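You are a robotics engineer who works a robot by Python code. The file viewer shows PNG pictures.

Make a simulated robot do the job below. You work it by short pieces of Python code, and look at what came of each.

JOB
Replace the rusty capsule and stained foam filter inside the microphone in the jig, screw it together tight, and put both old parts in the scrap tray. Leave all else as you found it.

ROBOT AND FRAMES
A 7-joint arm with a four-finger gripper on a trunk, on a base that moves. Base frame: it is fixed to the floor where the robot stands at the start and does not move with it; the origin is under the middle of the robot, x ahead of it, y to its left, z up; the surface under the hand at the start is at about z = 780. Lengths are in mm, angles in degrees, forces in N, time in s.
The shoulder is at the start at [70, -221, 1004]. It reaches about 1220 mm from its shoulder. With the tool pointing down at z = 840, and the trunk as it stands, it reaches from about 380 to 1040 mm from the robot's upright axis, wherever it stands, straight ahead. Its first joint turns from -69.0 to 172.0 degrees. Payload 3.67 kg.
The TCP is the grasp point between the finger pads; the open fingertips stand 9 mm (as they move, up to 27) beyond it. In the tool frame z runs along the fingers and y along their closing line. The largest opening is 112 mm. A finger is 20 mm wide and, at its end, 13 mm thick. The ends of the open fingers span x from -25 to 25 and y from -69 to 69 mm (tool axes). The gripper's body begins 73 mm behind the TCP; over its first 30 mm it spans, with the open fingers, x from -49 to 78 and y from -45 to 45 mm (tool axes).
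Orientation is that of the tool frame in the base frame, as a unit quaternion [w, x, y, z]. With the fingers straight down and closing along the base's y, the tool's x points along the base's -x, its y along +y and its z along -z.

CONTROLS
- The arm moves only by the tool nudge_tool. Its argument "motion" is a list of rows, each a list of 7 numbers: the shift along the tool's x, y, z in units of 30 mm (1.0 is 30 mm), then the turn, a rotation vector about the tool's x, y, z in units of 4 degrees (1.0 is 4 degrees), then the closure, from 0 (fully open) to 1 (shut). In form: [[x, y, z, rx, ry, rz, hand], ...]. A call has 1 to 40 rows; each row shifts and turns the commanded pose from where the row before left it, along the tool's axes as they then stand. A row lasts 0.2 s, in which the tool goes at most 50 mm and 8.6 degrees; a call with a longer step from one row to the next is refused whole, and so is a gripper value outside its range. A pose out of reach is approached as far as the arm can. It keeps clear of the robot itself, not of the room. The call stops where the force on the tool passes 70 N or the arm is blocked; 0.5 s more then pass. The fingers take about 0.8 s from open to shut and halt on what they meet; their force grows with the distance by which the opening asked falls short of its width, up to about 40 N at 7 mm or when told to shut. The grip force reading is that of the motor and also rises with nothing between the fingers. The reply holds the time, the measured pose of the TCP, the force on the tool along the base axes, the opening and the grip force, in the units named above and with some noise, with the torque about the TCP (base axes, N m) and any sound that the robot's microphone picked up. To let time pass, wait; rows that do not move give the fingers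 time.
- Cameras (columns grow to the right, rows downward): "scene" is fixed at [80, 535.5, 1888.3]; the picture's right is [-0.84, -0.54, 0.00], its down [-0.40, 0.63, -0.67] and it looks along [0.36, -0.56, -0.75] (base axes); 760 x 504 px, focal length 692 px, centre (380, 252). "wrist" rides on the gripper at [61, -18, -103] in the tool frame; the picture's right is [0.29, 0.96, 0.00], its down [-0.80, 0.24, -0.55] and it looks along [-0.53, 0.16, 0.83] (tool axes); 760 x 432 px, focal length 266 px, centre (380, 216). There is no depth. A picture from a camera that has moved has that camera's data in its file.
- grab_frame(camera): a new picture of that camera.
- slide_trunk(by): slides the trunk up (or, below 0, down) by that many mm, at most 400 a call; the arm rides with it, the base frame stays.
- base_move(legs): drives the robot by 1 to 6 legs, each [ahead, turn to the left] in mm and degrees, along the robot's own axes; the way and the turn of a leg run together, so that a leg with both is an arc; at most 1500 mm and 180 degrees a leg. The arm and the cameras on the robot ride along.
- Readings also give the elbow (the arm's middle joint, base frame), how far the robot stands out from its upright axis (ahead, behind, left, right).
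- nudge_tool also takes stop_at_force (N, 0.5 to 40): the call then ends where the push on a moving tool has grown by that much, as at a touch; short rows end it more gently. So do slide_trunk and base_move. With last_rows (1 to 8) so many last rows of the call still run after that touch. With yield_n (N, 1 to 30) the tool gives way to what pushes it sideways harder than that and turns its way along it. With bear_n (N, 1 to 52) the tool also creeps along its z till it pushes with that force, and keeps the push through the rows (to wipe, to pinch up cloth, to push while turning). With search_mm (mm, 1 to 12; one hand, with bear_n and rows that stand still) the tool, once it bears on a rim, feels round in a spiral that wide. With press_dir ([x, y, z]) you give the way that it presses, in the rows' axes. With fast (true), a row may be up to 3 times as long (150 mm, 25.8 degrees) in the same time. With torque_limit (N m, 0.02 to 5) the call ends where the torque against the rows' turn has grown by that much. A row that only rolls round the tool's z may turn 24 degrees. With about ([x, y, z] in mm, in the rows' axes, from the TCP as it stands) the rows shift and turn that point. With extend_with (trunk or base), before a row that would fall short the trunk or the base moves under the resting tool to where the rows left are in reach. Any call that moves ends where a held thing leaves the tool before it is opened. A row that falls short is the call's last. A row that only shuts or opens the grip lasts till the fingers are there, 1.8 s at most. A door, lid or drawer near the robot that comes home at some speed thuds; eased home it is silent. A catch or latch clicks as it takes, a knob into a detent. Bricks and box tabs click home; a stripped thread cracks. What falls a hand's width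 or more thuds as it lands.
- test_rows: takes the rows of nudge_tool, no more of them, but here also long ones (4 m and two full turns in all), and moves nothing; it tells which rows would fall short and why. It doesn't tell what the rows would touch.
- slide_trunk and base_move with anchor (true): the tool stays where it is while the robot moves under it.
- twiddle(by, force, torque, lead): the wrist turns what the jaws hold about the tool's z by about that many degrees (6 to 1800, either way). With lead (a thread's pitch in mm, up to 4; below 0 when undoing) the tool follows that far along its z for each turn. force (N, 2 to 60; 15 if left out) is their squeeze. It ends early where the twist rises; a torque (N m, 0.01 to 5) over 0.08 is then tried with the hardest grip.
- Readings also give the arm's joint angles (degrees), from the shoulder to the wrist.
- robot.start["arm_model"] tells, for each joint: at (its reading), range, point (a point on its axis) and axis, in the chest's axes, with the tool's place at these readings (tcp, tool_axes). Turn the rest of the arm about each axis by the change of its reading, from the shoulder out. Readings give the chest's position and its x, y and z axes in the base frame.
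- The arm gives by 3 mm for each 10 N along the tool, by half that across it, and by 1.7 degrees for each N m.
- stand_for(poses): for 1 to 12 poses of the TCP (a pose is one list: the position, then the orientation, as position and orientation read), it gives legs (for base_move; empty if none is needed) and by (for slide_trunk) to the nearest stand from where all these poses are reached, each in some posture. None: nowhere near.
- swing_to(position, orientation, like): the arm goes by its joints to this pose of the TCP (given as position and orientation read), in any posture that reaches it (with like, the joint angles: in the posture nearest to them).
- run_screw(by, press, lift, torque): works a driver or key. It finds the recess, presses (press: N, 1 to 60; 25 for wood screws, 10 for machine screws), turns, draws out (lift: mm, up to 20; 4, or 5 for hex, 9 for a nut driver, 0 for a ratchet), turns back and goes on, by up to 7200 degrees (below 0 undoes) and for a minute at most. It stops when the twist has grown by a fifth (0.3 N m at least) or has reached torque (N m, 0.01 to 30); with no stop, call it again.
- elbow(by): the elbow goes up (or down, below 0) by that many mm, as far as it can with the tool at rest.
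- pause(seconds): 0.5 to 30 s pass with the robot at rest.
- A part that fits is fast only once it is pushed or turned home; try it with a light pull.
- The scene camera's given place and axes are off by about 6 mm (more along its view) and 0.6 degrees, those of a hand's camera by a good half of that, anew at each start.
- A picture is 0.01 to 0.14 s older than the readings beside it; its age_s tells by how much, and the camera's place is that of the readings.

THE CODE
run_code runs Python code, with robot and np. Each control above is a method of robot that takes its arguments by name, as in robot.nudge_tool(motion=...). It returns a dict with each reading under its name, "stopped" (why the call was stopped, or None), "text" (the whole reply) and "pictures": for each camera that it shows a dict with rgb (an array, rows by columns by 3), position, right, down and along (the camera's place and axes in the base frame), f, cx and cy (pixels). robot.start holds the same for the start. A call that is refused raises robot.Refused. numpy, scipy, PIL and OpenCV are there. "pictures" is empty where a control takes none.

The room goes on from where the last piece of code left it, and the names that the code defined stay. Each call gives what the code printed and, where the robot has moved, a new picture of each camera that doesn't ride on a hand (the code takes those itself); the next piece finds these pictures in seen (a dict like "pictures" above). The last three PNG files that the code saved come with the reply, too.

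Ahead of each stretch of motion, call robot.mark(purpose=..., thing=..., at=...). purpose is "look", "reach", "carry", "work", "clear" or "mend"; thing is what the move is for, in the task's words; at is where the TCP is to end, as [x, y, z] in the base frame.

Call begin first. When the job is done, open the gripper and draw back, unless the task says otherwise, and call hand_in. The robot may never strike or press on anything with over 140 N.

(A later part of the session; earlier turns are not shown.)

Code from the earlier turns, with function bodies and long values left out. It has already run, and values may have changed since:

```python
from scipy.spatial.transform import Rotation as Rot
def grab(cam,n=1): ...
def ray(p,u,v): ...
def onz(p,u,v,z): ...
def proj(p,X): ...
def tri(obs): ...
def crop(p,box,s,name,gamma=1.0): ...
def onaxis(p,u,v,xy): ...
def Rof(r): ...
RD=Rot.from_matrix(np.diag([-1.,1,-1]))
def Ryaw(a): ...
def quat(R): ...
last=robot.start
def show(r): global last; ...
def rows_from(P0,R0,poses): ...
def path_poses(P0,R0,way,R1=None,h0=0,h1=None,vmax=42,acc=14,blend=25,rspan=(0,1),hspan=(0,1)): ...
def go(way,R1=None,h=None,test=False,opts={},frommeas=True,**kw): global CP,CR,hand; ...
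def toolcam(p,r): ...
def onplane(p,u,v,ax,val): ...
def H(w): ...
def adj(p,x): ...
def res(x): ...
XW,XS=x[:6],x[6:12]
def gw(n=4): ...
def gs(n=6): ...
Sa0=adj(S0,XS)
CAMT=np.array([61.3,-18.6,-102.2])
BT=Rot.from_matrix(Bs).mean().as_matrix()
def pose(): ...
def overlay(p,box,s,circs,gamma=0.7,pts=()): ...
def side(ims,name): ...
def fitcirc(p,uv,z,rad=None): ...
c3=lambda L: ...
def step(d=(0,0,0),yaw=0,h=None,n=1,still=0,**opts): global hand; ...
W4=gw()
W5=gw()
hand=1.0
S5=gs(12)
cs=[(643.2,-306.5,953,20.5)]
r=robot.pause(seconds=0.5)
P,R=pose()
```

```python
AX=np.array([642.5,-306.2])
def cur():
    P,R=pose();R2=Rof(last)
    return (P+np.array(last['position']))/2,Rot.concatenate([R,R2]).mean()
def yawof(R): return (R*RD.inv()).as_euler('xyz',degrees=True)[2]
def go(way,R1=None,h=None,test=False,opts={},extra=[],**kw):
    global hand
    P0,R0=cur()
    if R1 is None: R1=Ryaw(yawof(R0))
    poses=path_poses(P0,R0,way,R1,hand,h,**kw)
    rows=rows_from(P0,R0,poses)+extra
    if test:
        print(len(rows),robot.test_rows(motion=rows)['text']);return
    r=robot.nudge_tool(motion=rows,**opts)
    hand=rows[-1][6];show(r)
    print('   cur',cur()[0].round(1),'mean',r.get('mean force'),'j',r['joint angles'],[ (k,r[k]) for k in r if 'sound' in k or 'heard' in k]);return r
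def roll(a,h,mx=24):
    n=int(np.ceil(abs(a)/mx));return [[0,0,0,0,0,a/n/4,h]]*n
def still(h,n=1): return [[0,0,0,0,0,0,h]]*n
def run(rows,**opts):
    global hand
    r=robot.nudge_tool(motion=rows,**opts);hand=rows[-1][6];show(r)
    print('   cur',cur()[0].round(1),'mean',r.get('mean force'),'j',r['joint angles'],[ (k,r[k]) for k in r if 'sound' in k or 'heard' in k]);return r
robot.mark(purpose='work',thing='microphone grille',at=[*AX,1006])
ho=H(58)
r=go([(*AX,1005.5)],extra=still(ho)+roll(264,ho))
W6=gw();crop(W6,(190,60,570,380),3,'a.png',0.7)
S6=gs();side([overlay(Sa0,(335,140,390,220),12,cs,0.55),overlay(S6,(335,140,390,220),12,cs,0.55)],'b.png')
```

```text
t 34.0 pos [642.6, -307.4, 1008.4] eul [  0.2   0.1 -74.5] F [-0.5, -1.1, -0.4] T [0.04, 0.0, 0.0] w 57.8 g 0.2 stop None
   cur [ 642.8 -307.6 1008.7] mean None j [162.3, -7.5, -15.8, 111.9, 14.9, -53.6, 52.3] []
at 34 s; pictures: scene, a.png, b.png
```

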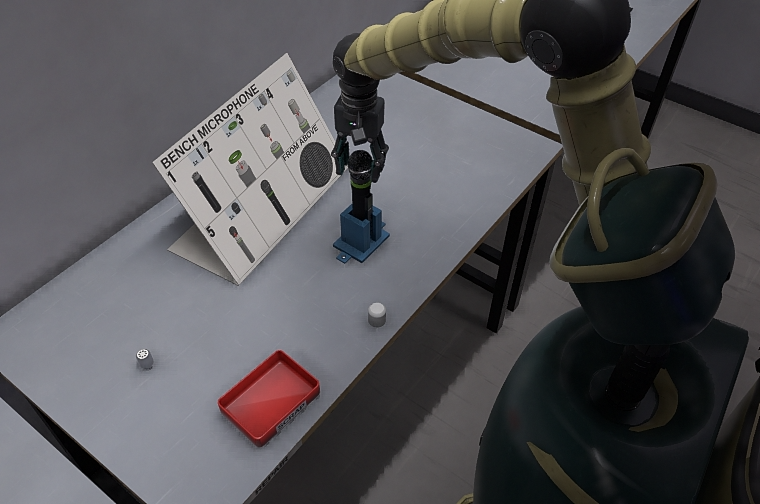

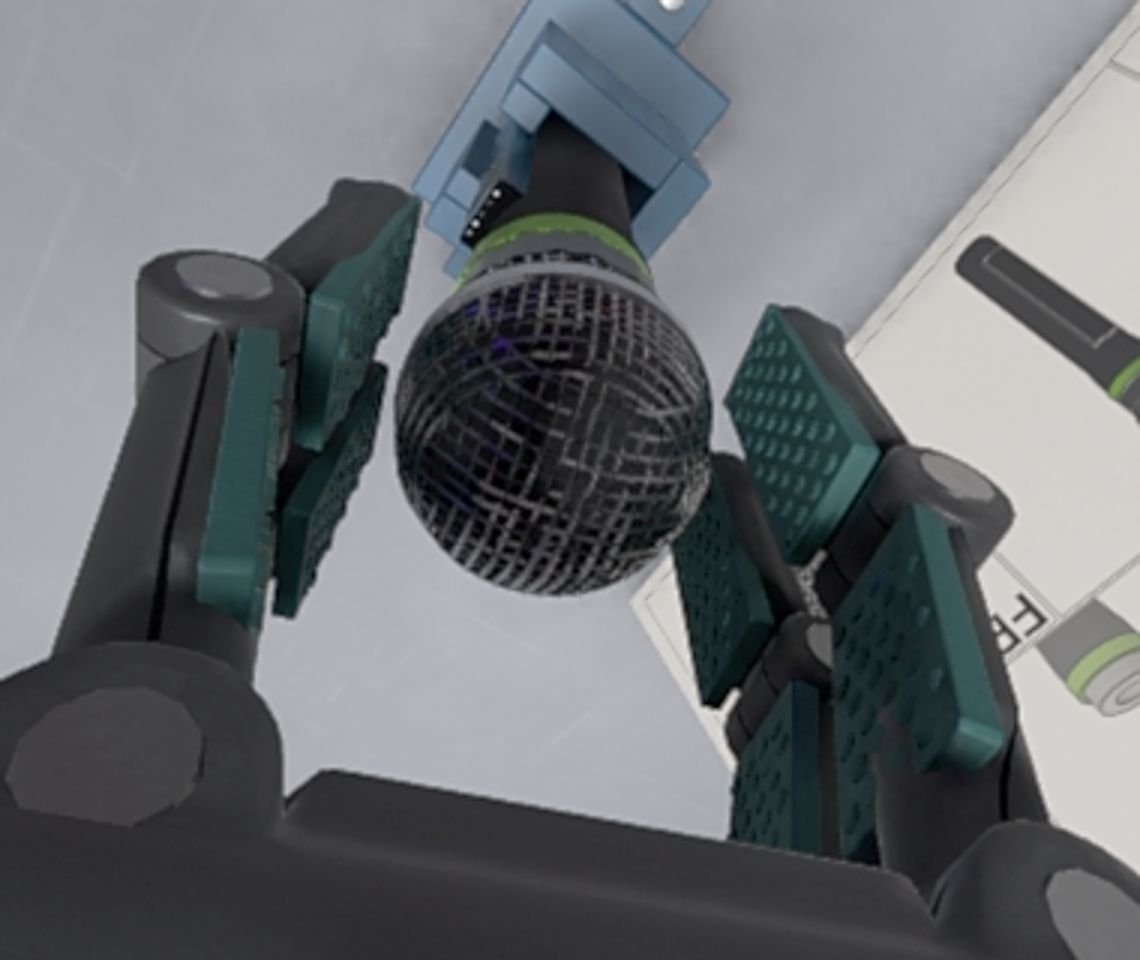

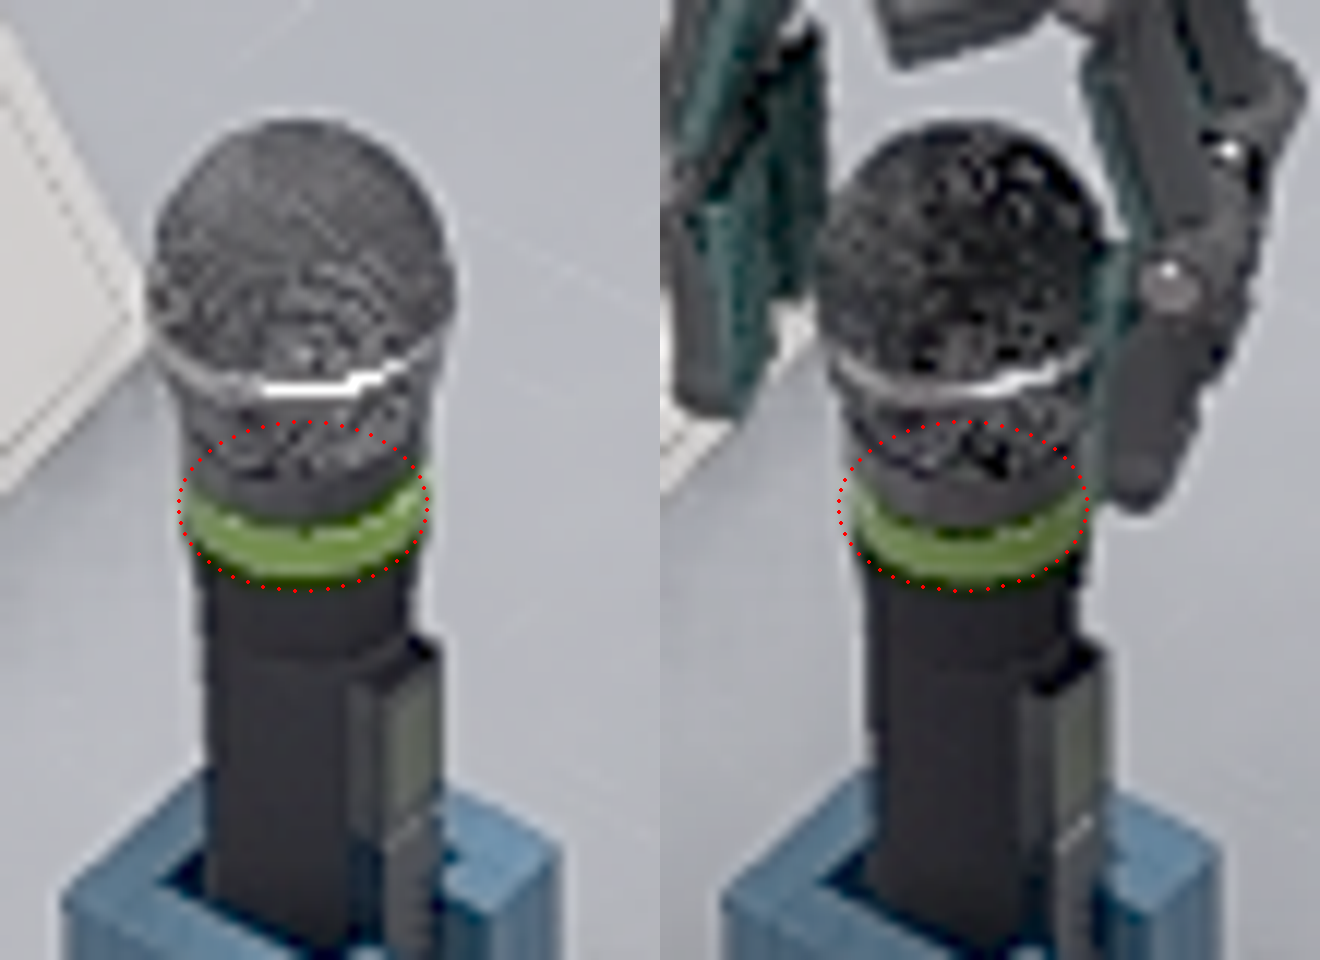

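```python
hg=H(40)
def dz(d,h): return [[0,0,-d/30,0,0,0,h]]
r=go([(*AX,1005.5)],extra=still(hg)+dz(1,hg)+roll(-240,hg)+dz(2.5,hg)+still(hg,3),opts=dict(torque_limit=1.0))
print(r['text'])
S6=gs();side([overlay(Sa0,(335,140,390,220),12,cs,0.55),overlay(S6,(335,140,390,220),12,cs,0.55)],'b.png')
```

```text
t 37.7 pos [641.1, -305.5, 1005.1] eul [2.000e-01 1.000e-01 1.661e+02] F [-0.3, 0.1, -2.9] T [-0.04, -0.02, 0.0] w 46.0 g 23.8 stop None
   cur [ 641.8 -305.6 1006. ] mean [-0.23, -0.26, -2.31] j [155.6, 44.3, 30.1, 112.2, -52.3, -73.7, -127.5] []
t: 37.7
position: [641.1, -305.5, 1005.1]
orientation: [0.002, 0.993, -0.121, 0.001]
ft_force: [-0.3, 0.1, -2.9]
mean force: [-0.23, -0.26, -2.31]
ft_torque: [-0.04, -0.02, 0.0]
width: 46.0
grasp_force: 23.8
joint angles: [155.6, 44.3, 30.1, 112.2, -52.3, -73.7, -127.5]
elbow: [257.0, -572.4, 1340.9]
joints allow a turn about the tool's z of: [270.0, -50.0]
trunk travel left (down, up): [-452.0, 388.0]
robot x, y, heading: [0.0, -1.4, 0.2]
stands out: [731.0, 280.0, 300.0, 671.0]
chest position: [0.6, -1.1, 1004.5]
chest axes: [[1.0, -0.0001, -0.0004], [0.0001, 1.0, 0.0007], [0.0004, -0.0007, 1.0]]
at 38 s; pictures: scene, b.png
```

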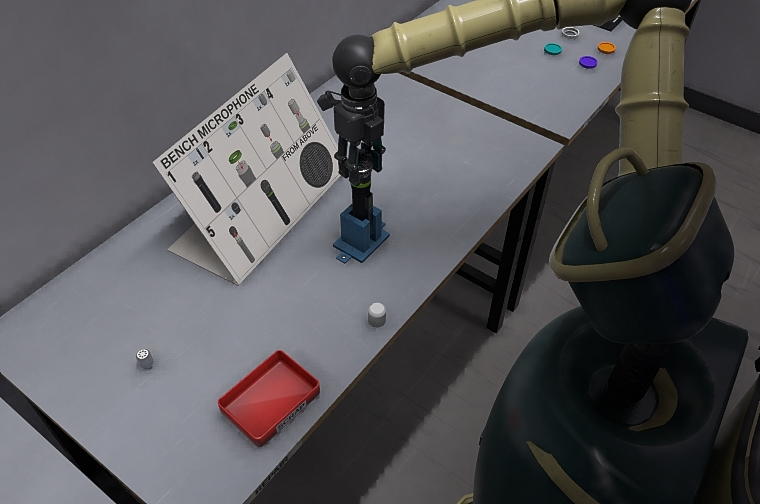

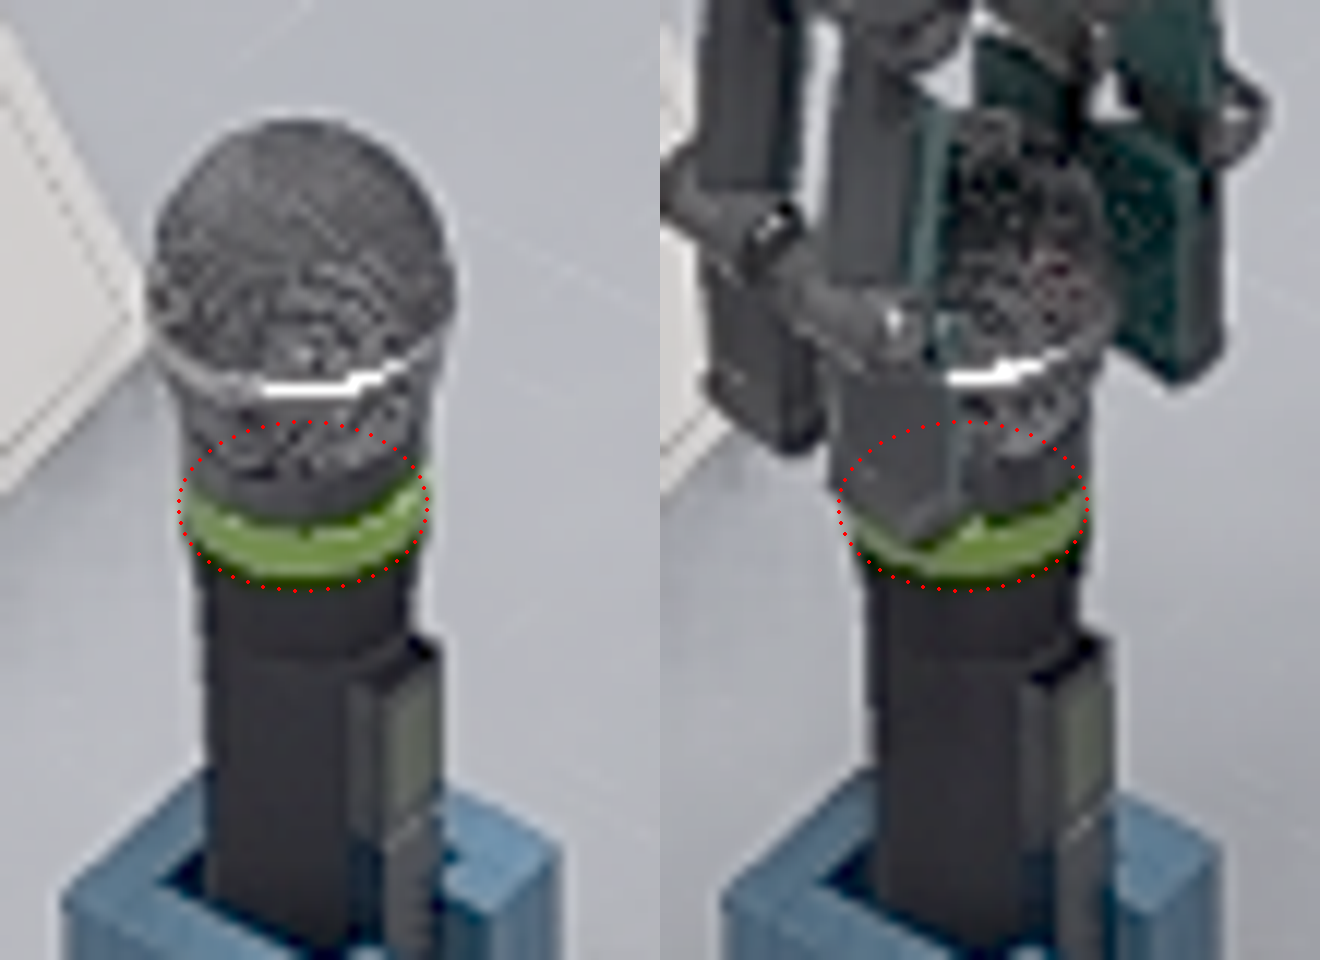

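```python
def helix(a,up,h,mx=24):
    n=int(np.ceil(abs(a)/mx));return [[0,0,-up/30/n,0,0,a/n/4,h]]*n
def undo(a=264):
    try:
        return run(still(ho)+helix(a,-3,ho)+still(hg)+helix(-a,4.3,hg)+still(hg,3),torque_limit=1.0)
    except robot.Refused as e:
        print('refused',e)
        return run(still(ho)+roll(a,ho)+dz(-3,ho)+still(hg)+dz(4.3,hg)+roll(-a,hg)+still(hg,3),torque_limit=1.0)
r=undo()
S6=gs();side([overlay(Sa0,(335,140,390,220),12,cs,0.55),overlay(S6,(335,140,390,220),12,cs,0.55)],'b.png')
```

```text
t 44.1 pos [642.2, -304.9, 1007.0] eul [1.000e-01 0.000e+00 1.657e+02] F [0.0, -1.1, -2.7] T [-0.03, -0.03, 0.0] w 46.4 g 29.4 stop None
   cur [ 642.4 -305.2 1007.6] mean [0.19, 0.12, -1.95] j [155.4, 44.4, 30.6, 112.0, -52.4, -74.2, -127.1] []
at 44 s; pictures: scene, b.png
```

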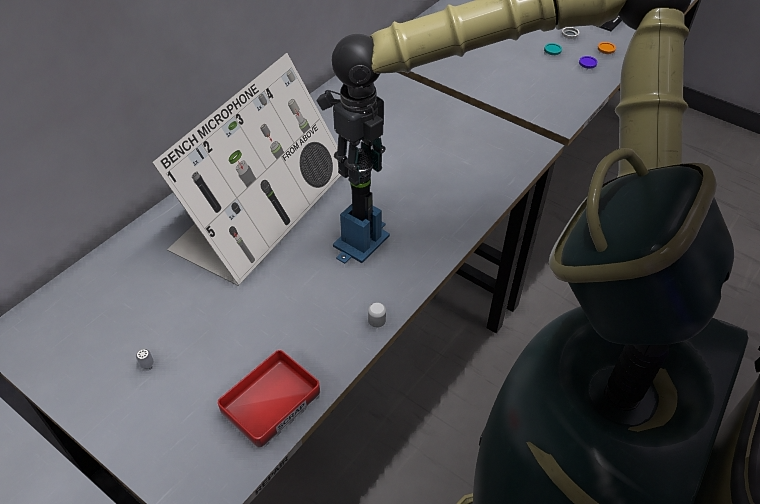

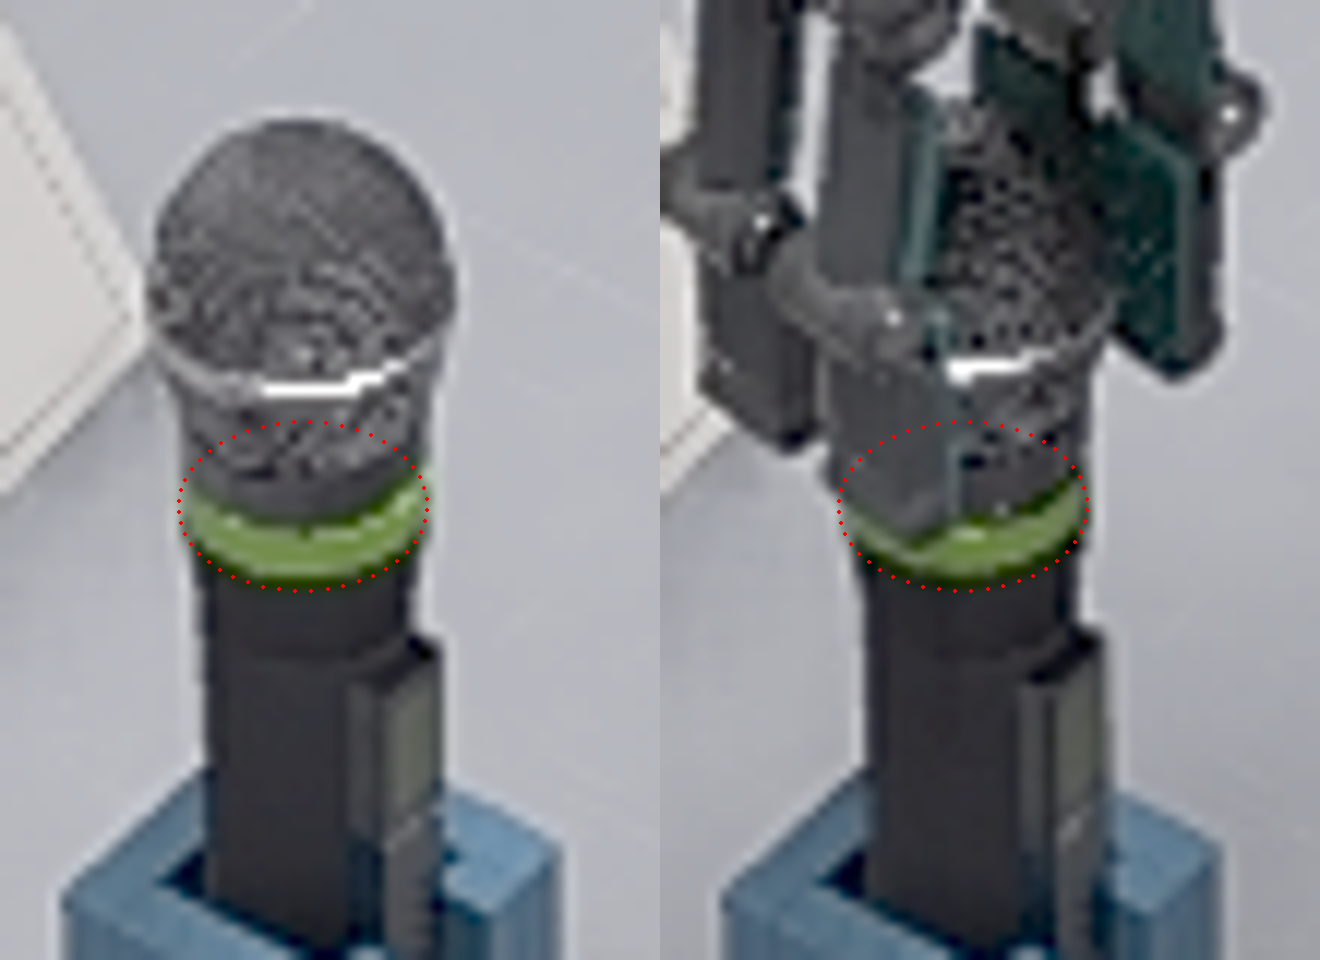

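```python
tot=371+240+264
for i in range(2):
    r=undo();tot+=264
    if r['stopped'] or r['mean force'][2]>-1.4: break
print(tot)
S6=gs();side([overlay(Sa0,(335,140,390,220),12,cs,0.55),overlay(S6,(335,140,390,220),12,cs,0.55)],'b.png')
```

```text
t 50.7 pos [641.5, -304.5, 1010.0] eul [-1.000e-01 -1.000e-01  1.659e+02] F [0.7, -0.2, -0.4] T [-0.01, 0.0, 0.03] w 47.0 g 38.2 stop None
   cur [ 641.5 -305.  1010.3] mean [0.12, 0.01, -0.23] j [155.3, 44.9, 30.9, 112.0, -52.3, -74.5, -127.4] []
1139
at 51 s; pictures: scene, b.png
```

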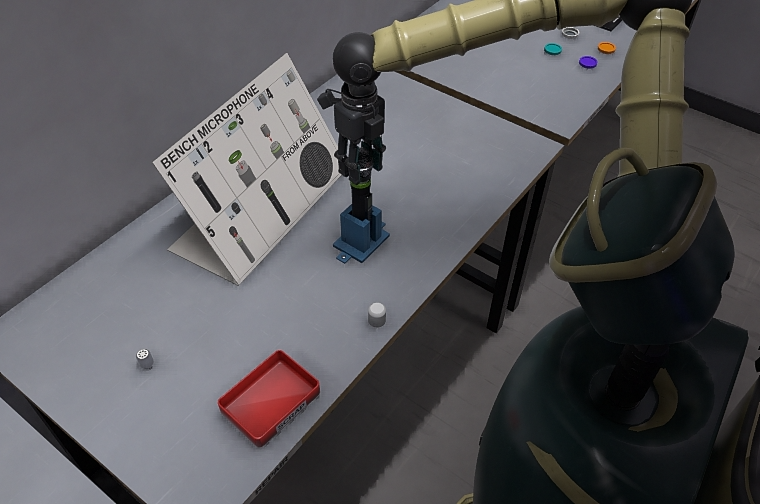

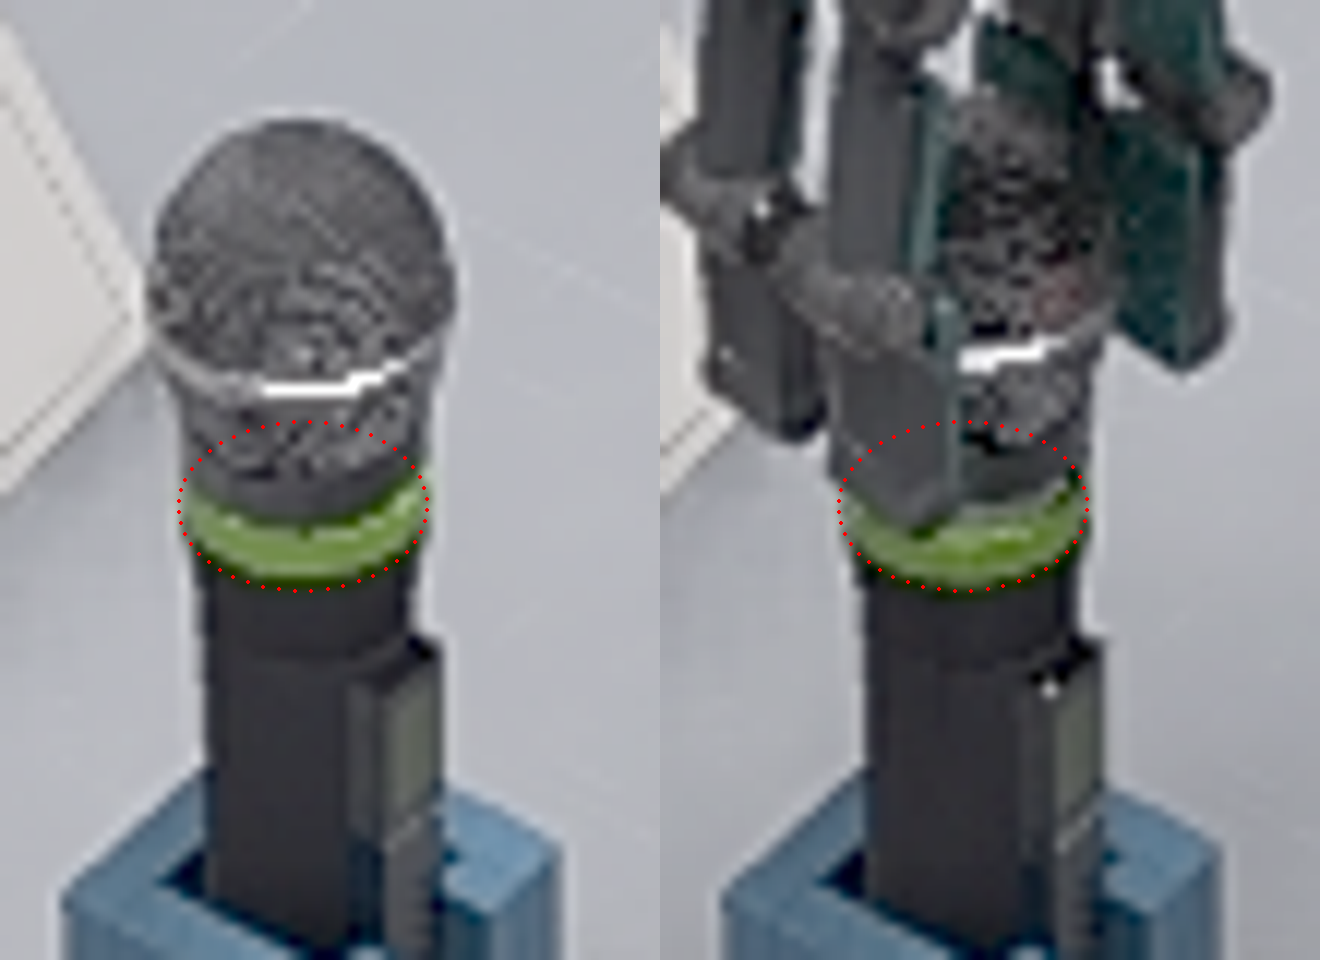

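```python
GOFF=cur();W7=gw()
PARK=np.array([560.,-400.])
robot.mark(purpose='carry',thing='microphone grille',at=[*PARK,824])
r=go([(642.0,-305.6,1078)],opts=dict(stop_at_force=2.0),vmax=8,acc=4)
S7=gs();side([overlay(Sa0,(335,110,390,220),9,cs,0.55),overlay(S7,(335,110,390,220),9,cs,0.55)],'b.png')
W8=gw();crop(W8,(190,60,570,380),3,'a.png',0.7)
```

```text
t 54.0 pos [641.8, -305.2, 1076.7] eul [1.000e-01 2.000e-01 1.659e+02] F [0.1, 0.0, -0.5] T [0.0, 0.0, 0.0] w 47.0 g 40.1 stop None
   cur [ 642.1 -304.8 1077.2] mean None j [158.7, 43.4, 32.6, 107.8, -48.5, -80.1, -129.6] []
at 54 s; pictures: scene, b.png, a.png
```

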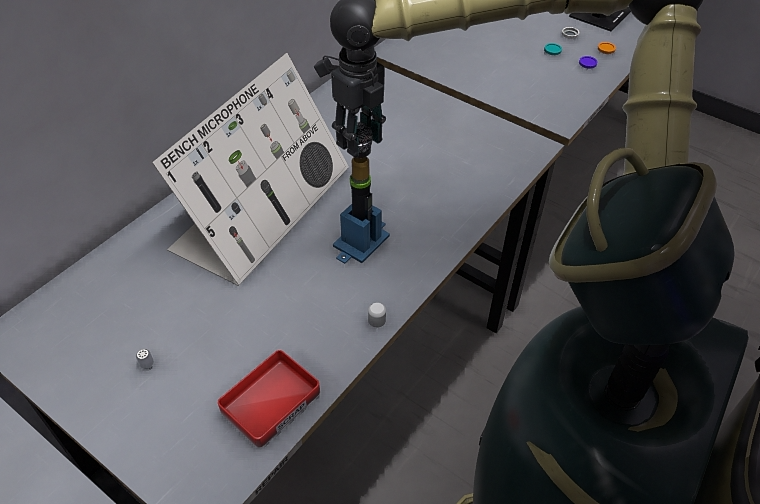

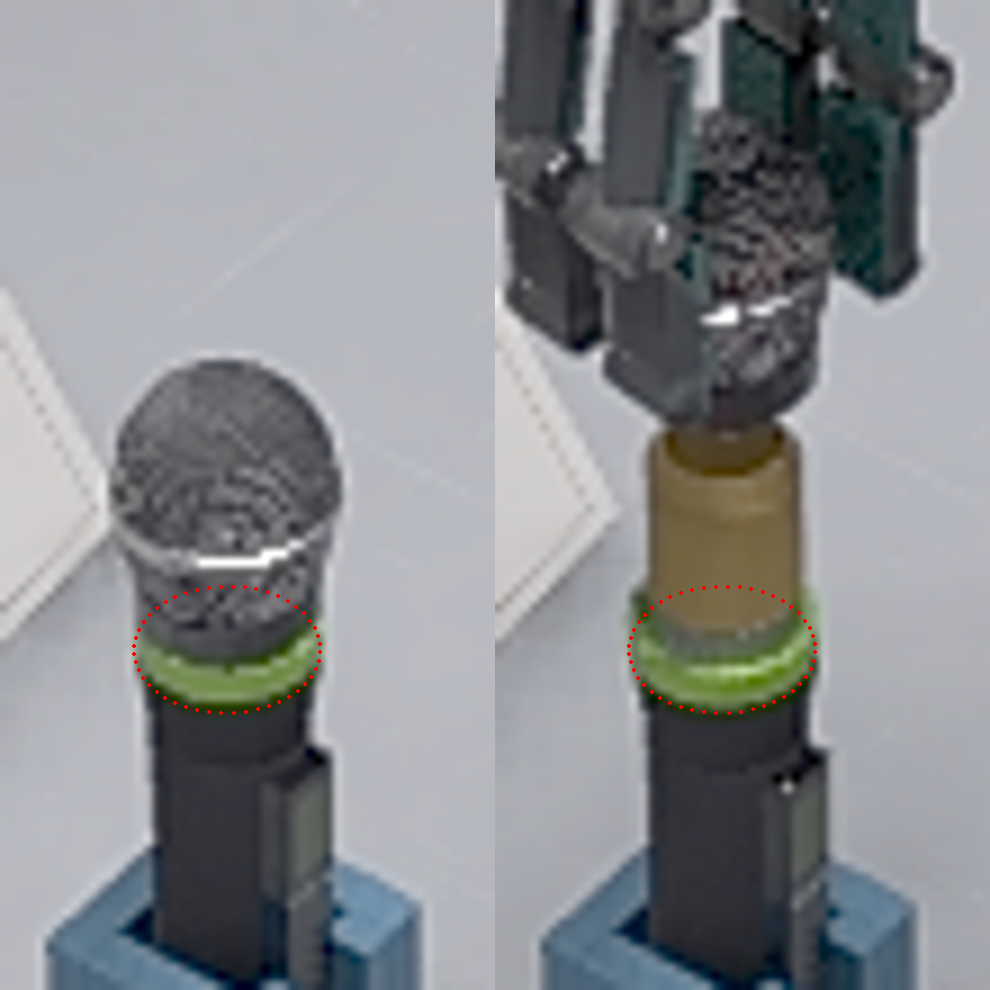

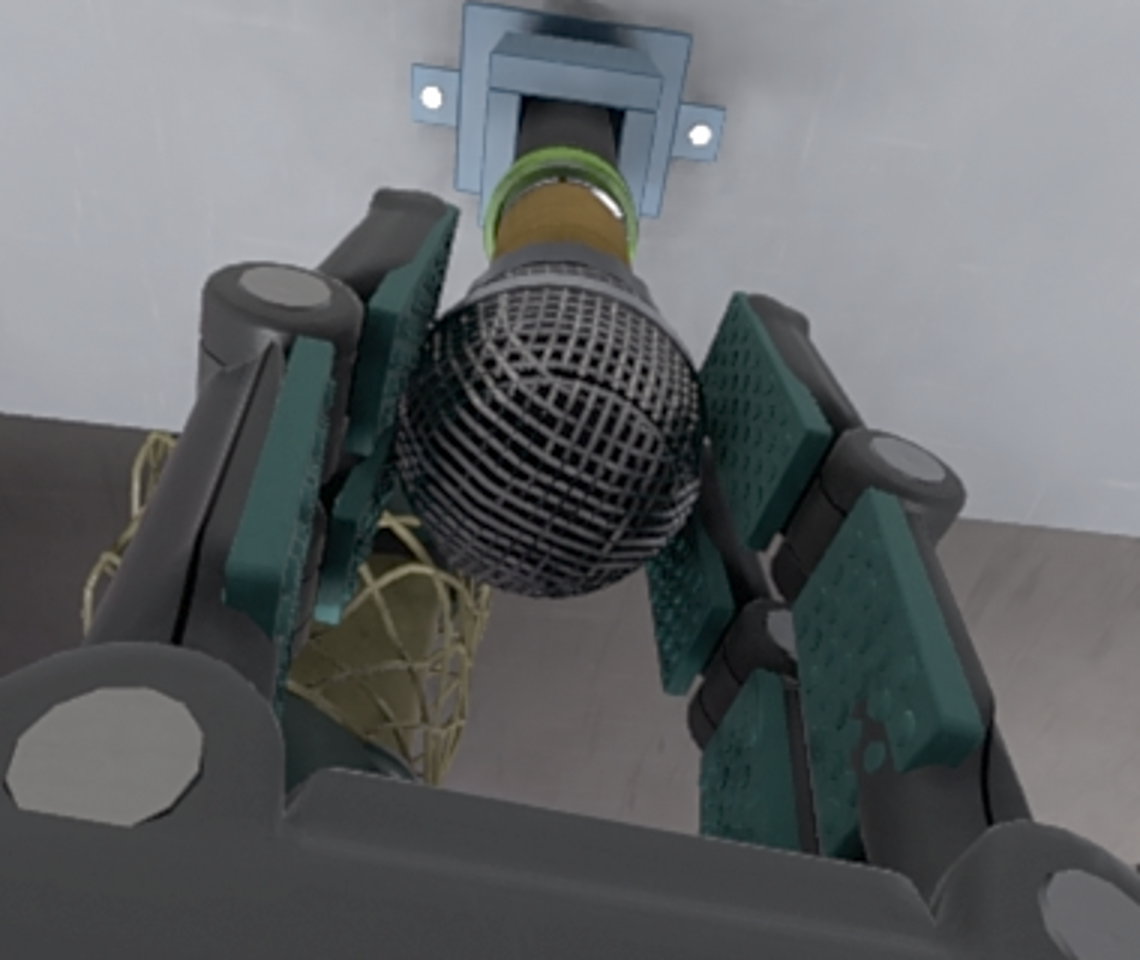

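```python
c33=lambda L:[(190+u/3,60+v/3) for u,v in L]
def tcam(p):
    q=dict(p);q['position']=CAMT.copy();q['right'],q['down'],q['along']=BT.T
    return adj(q,XW)
T8=tcam(W8);T4=tcam(W4);T5=tcam(W5)
cs2=[(0,0,7.5,24.7),(0,0,45,18.5)]
side([overlay(T4,(310,120,450,280),4,cs2),overlay(T5,(310,120,450,280),4,cs2),overlay(T8,(310,120,450,280),4,cs2)],'a.png')
for u,v in [(563,147),(400,335),(245,500)]: print(onz(Sa0,u,v,780))
print('foam top',onaxis(S7,335+(726-495)/9,110+432/9,AX),'grille bottom front',onaxis(S7,335+(726-495)/9,110+430/9,AX+18.5*np.array([-.555,.83])))
PARK=np.array([545.,-440.])
go([(*PARK,1060),(*PARK,836)],Ryaw(80),blend=110,test=True)
```

```text
[ 398.14245614 -842.54895871  780.        ]
[ 444.51553418 -141.87402848  780.        ]
[487.33655285 269.99396994 780.        ]
foam top (array([ 641.47095751, -306.8976796 , 1015.85677227]), np.float64(1336.9341753813094)) grille bottom front (array([ 631.09985003, -291.61291308, 1032.2386007 ]), np.float64(1312.248670255056))
13 every row is in reach
at 54 s; pictures: scene, a.png
```

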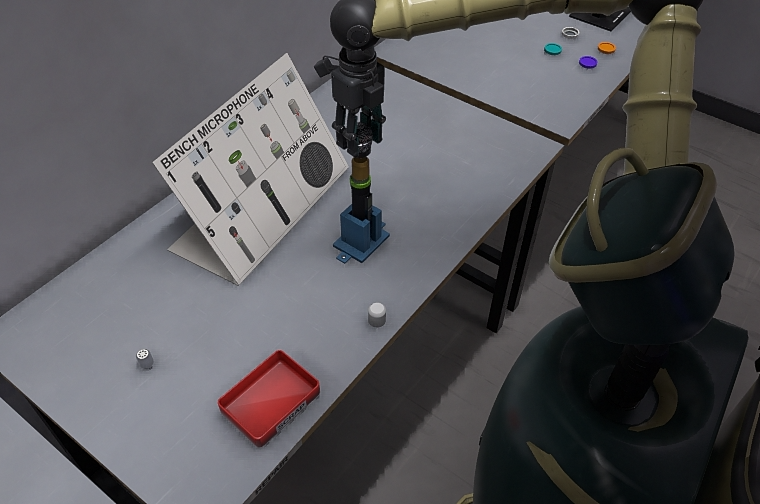

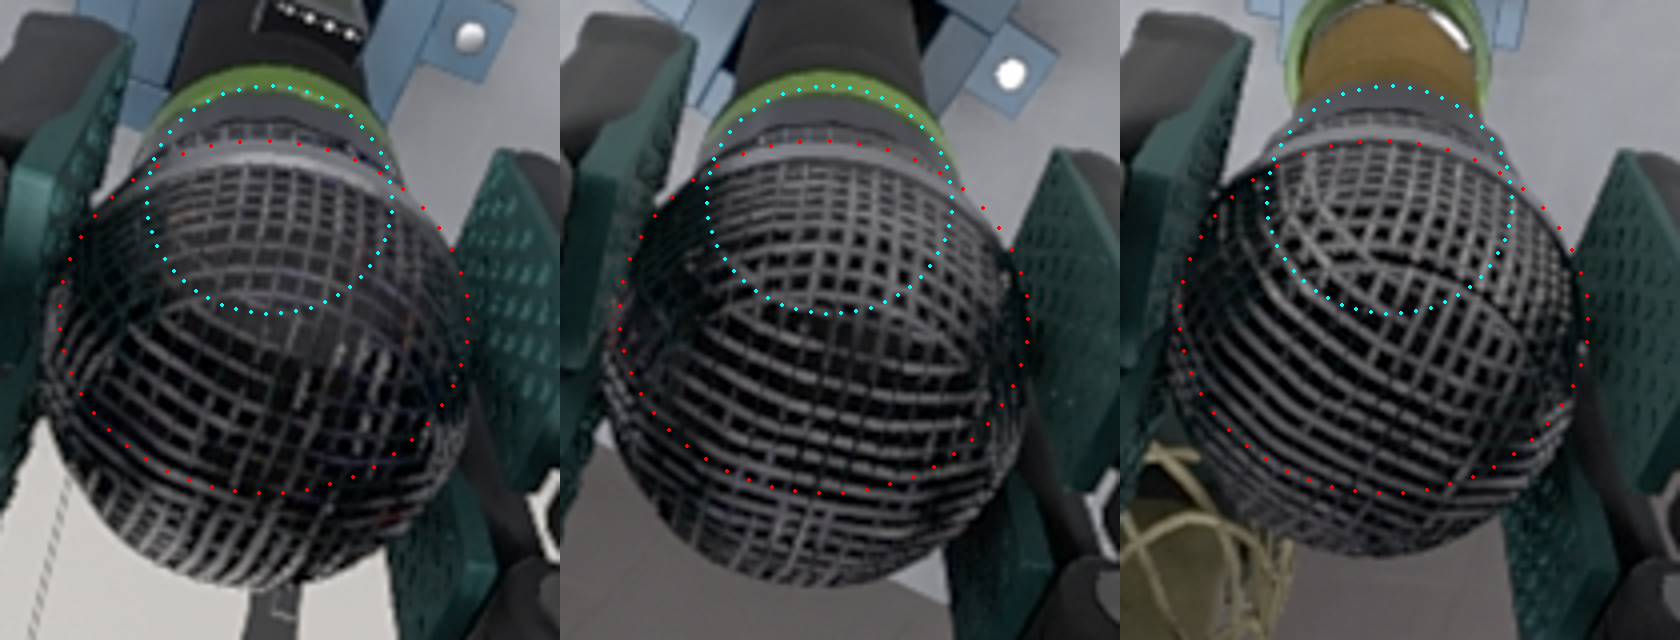

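```python
robot.mark(purpose='carry',thing='microphone grille',at=[*PARK,825])
r=go([(*PARK,1082),(*PARK,838)],Ryaw(70),blend=110)
r=go([(*PARK,820)],Ryaw(70),vmax=2,acc=2,opts=dict(stop_at_force=2.5))
print(r['text'])
S8=gs();u,v=proj(S8,(*PARK,820)).astype(int);overlay(S8,(u-45,v-50,u+45,v+40),9,[(*PARK,780,18.5)],0.6).save('b.png')
W9=gw();crop(W9,(0,0,760,432),2,'a.png',0.7)
```

```text
t 57.2 pos [544.8, -440.8, 838.3] eul [ 0.   0.3 70. ] F [0.0, 0.0, -0.8] T [-0.02, -0.01, 0.01] w 47.0 g 39.5 stop None
   cur [ 544.9 -441.   838.2] mean None j [149.4, 78.3, 32.1, 125.4, -81.3, -85.2, -29.0] []
t 59.6 pos [545.5, -439.5, 824.0] eul [ 0.1  0.2 70.2] F [-0.2, -0.6, -0.3] T [0.01, -0.01, -0.02] w 47.0 g 39.3 stop stopped in row 10: the force on the tool changed by as much as was asked; the commanded pose now lies on the row's line, as far along as the tool got
   cur [ 545.6 -439.8  824. ] mean None j [146.9, 78.5, 33.1, 125.4, -82.5, -84.3, -28.8] []
t: 59.6
position: [545.5, -439.5, 824.0]
orientation: [-0.002, -0.575, 0.818, 0.0]
ft_force: [-0.2, -0.6, -0.3]
ft_torque: [0.01, -0.01, -0.02]
width: 47.0
grasp_force: 39.3
joint angles: [146.9, 78.5, 33.1, 125.4, -82.5, -84.3, -28.8]
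elbow: [162.3, -729.2, 1093.8]
joints allow a turn about the tool's z of: [200.0, -140.0]
trunk travel left (down, up): [-453.0, 387.0]
robot x, y, heading: [0.0, -1.4, 0.2]
stands out: [604.0, 280.0, 300.0, 818.0]
chest position: [0.5, -1.1, 1004.9]
chest axes: [[1.0, 0.0, -0.0002], [0.0, 1.0, 0.0007], [0.0002, -0.0007, 1.0]]
stopped in row 10: the force on the tool changed by as much as was asked; the commanded pose now lies on the row's line, as far along as the tool got
at 60 s; pictures: scene, b.png, a.png
```

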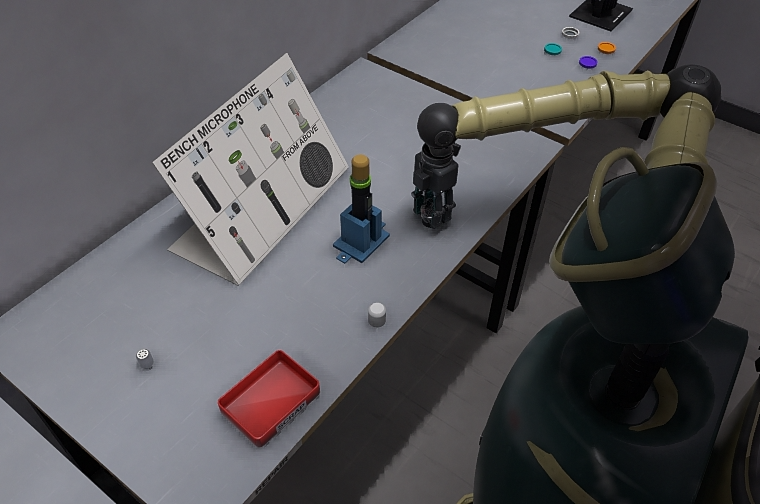

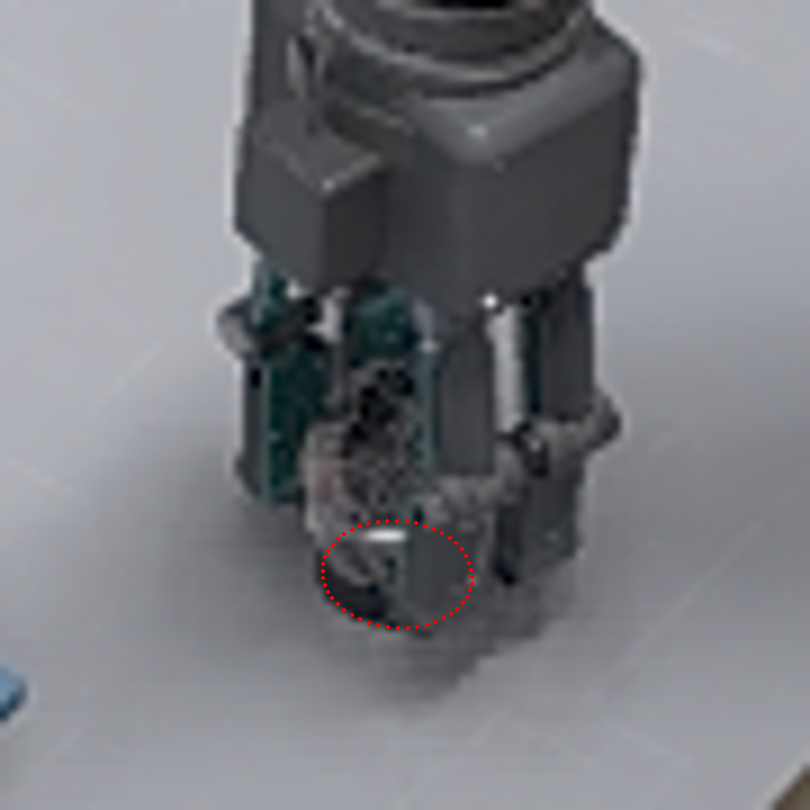

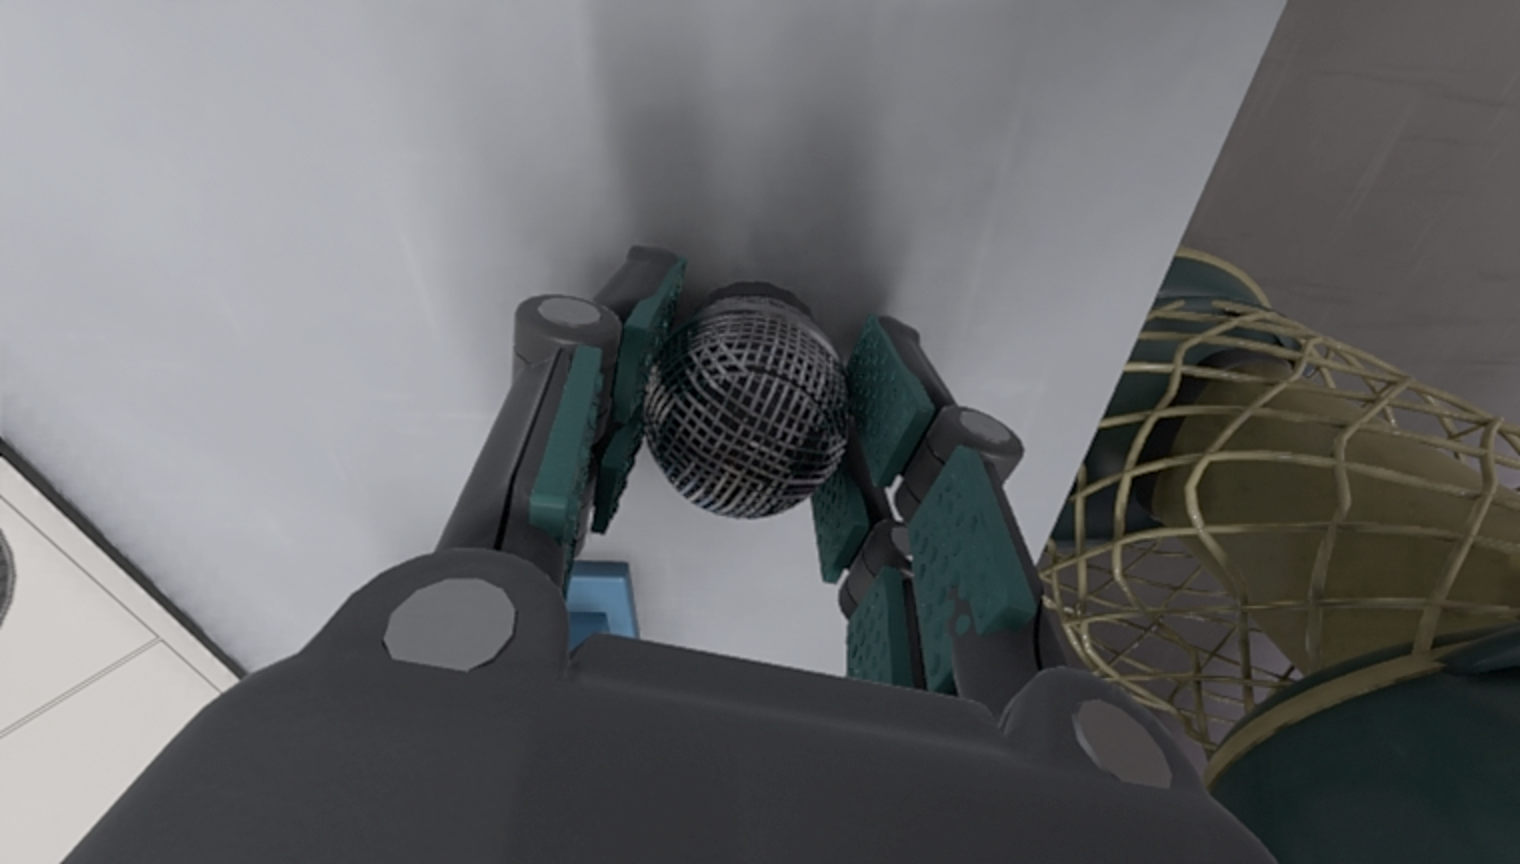

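```python
GPARK=cur()
robot.mark(purpose='clear',thing='microphone grille',at=[*PARK,900])
r=run(still(H(64)))
Wg=gw()
robot.mark(purpose='reach',thing='stained foam filter',at=[*AX,1010])
r=go([(545.6,-439.8,1068),(*AX,1062)],Ryaw(0),h=H(54),blend=100,rspan=(0.15,1),hspan=(0.5,1))
print(r['elbow'])
W10=gw();S10=gs()
cs3=[(*AX,953,20.5),(*AX,972,16),(*AX,1008,16)]
side([overlay(W10,(310,60,450,230),5,cs3),overlay(S10,(335,140,390,210),12,cs3,0.6)],'a.png')
```

```text
t 60.1 pos [545.5, -440.5, 825.2] eul [ 0.1  0.2 70.2] F [0.0, -0.4, -0.6] T [-0.04, -0.03, 0.04] w 63.9 g 0.1 stop None
   cur [ 545.7 -440.9  824. ] mean [0.07, -0.28, -0.06] j [146.9, 78.5, 33.1, 125.4, -82.5, -84.3, -28.9] []
t 63.4 pos [643.9, -306.2, 1064.1] eul [ 0.  -0.1 -0.2] F [0.6, 0.9, -0.1] T [0.01, 0.05, -0.02] w 52.8 g 0.0 stop None
   cur [ 643.8 -306.1 1063.8] mean None j [149.9, 50.8, 45.2, 108.6, -56.1, -86.4, 42.6] []
[268.3, -608.7, 1293.0]
at 63 s; pictures: scene, a.png
```

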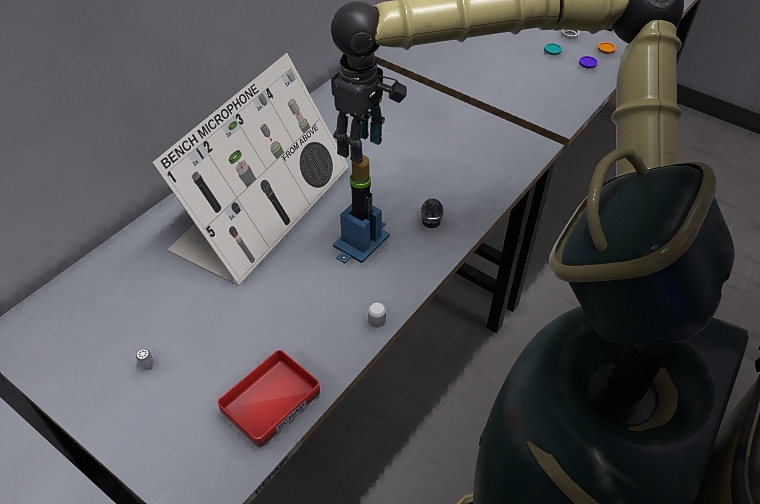

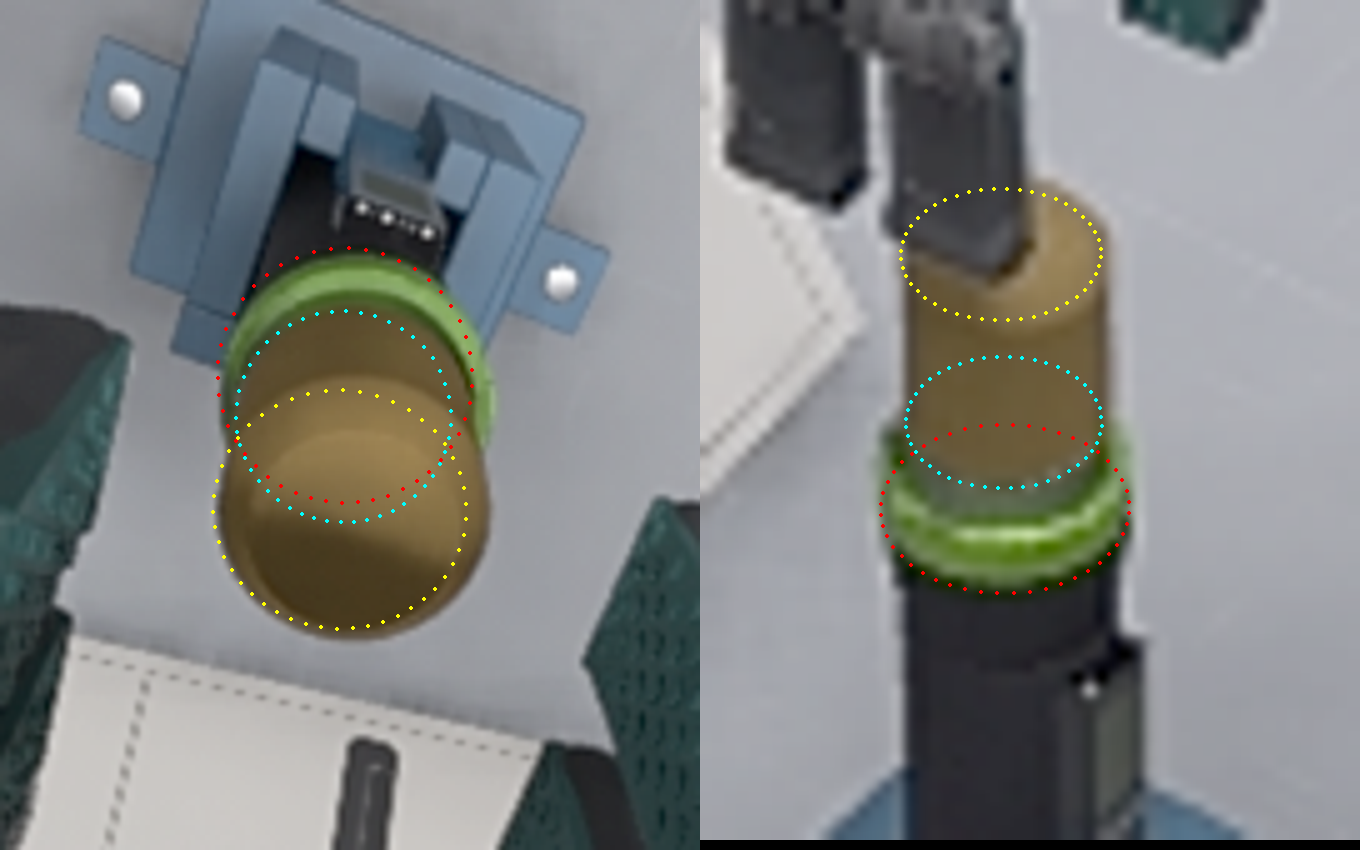

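```python
print((onz(W10,310+125/5,60+99/5,785)+onz(W10,310+561/5,60+281/5,785))/2)
robot.mark(purpose='reach',thing='stained foam filter',at=[642.3,-305.4,1010])
r=go([(642.3,-305.4,1010)],Ryaw(0),h=H(46),acc=10,extra=still(H(27.5),3))
W11=gw();FO=cur()
cs3=[(*FO[0][:2],953,20.5),(*FO[0][:2],971,17),(*FO[0][:2],1007,17)]
overlay(W11,(290,100,470,290),5,cs3).save('a.png')
```

```text
[ 643.72496972 -306.47038708  785.        ]
t 66.0 pos [641.6, -304.6, 1009.9] eul [ 0.3 -0.2 -0.2] F [-0.2, -0.5, -0.3] T [0.0, -0.01, 0.0] w 32.4 g 19.5 stop None
   cur [ 641.3 -305.8 1009.9] mean [-0.03, 0.17, -0.18] j [147.3, 52.2, 43.7, 112.1, -59.3, -82.3, 44.3] []
at 66 s; pictures: scene, a.png
```

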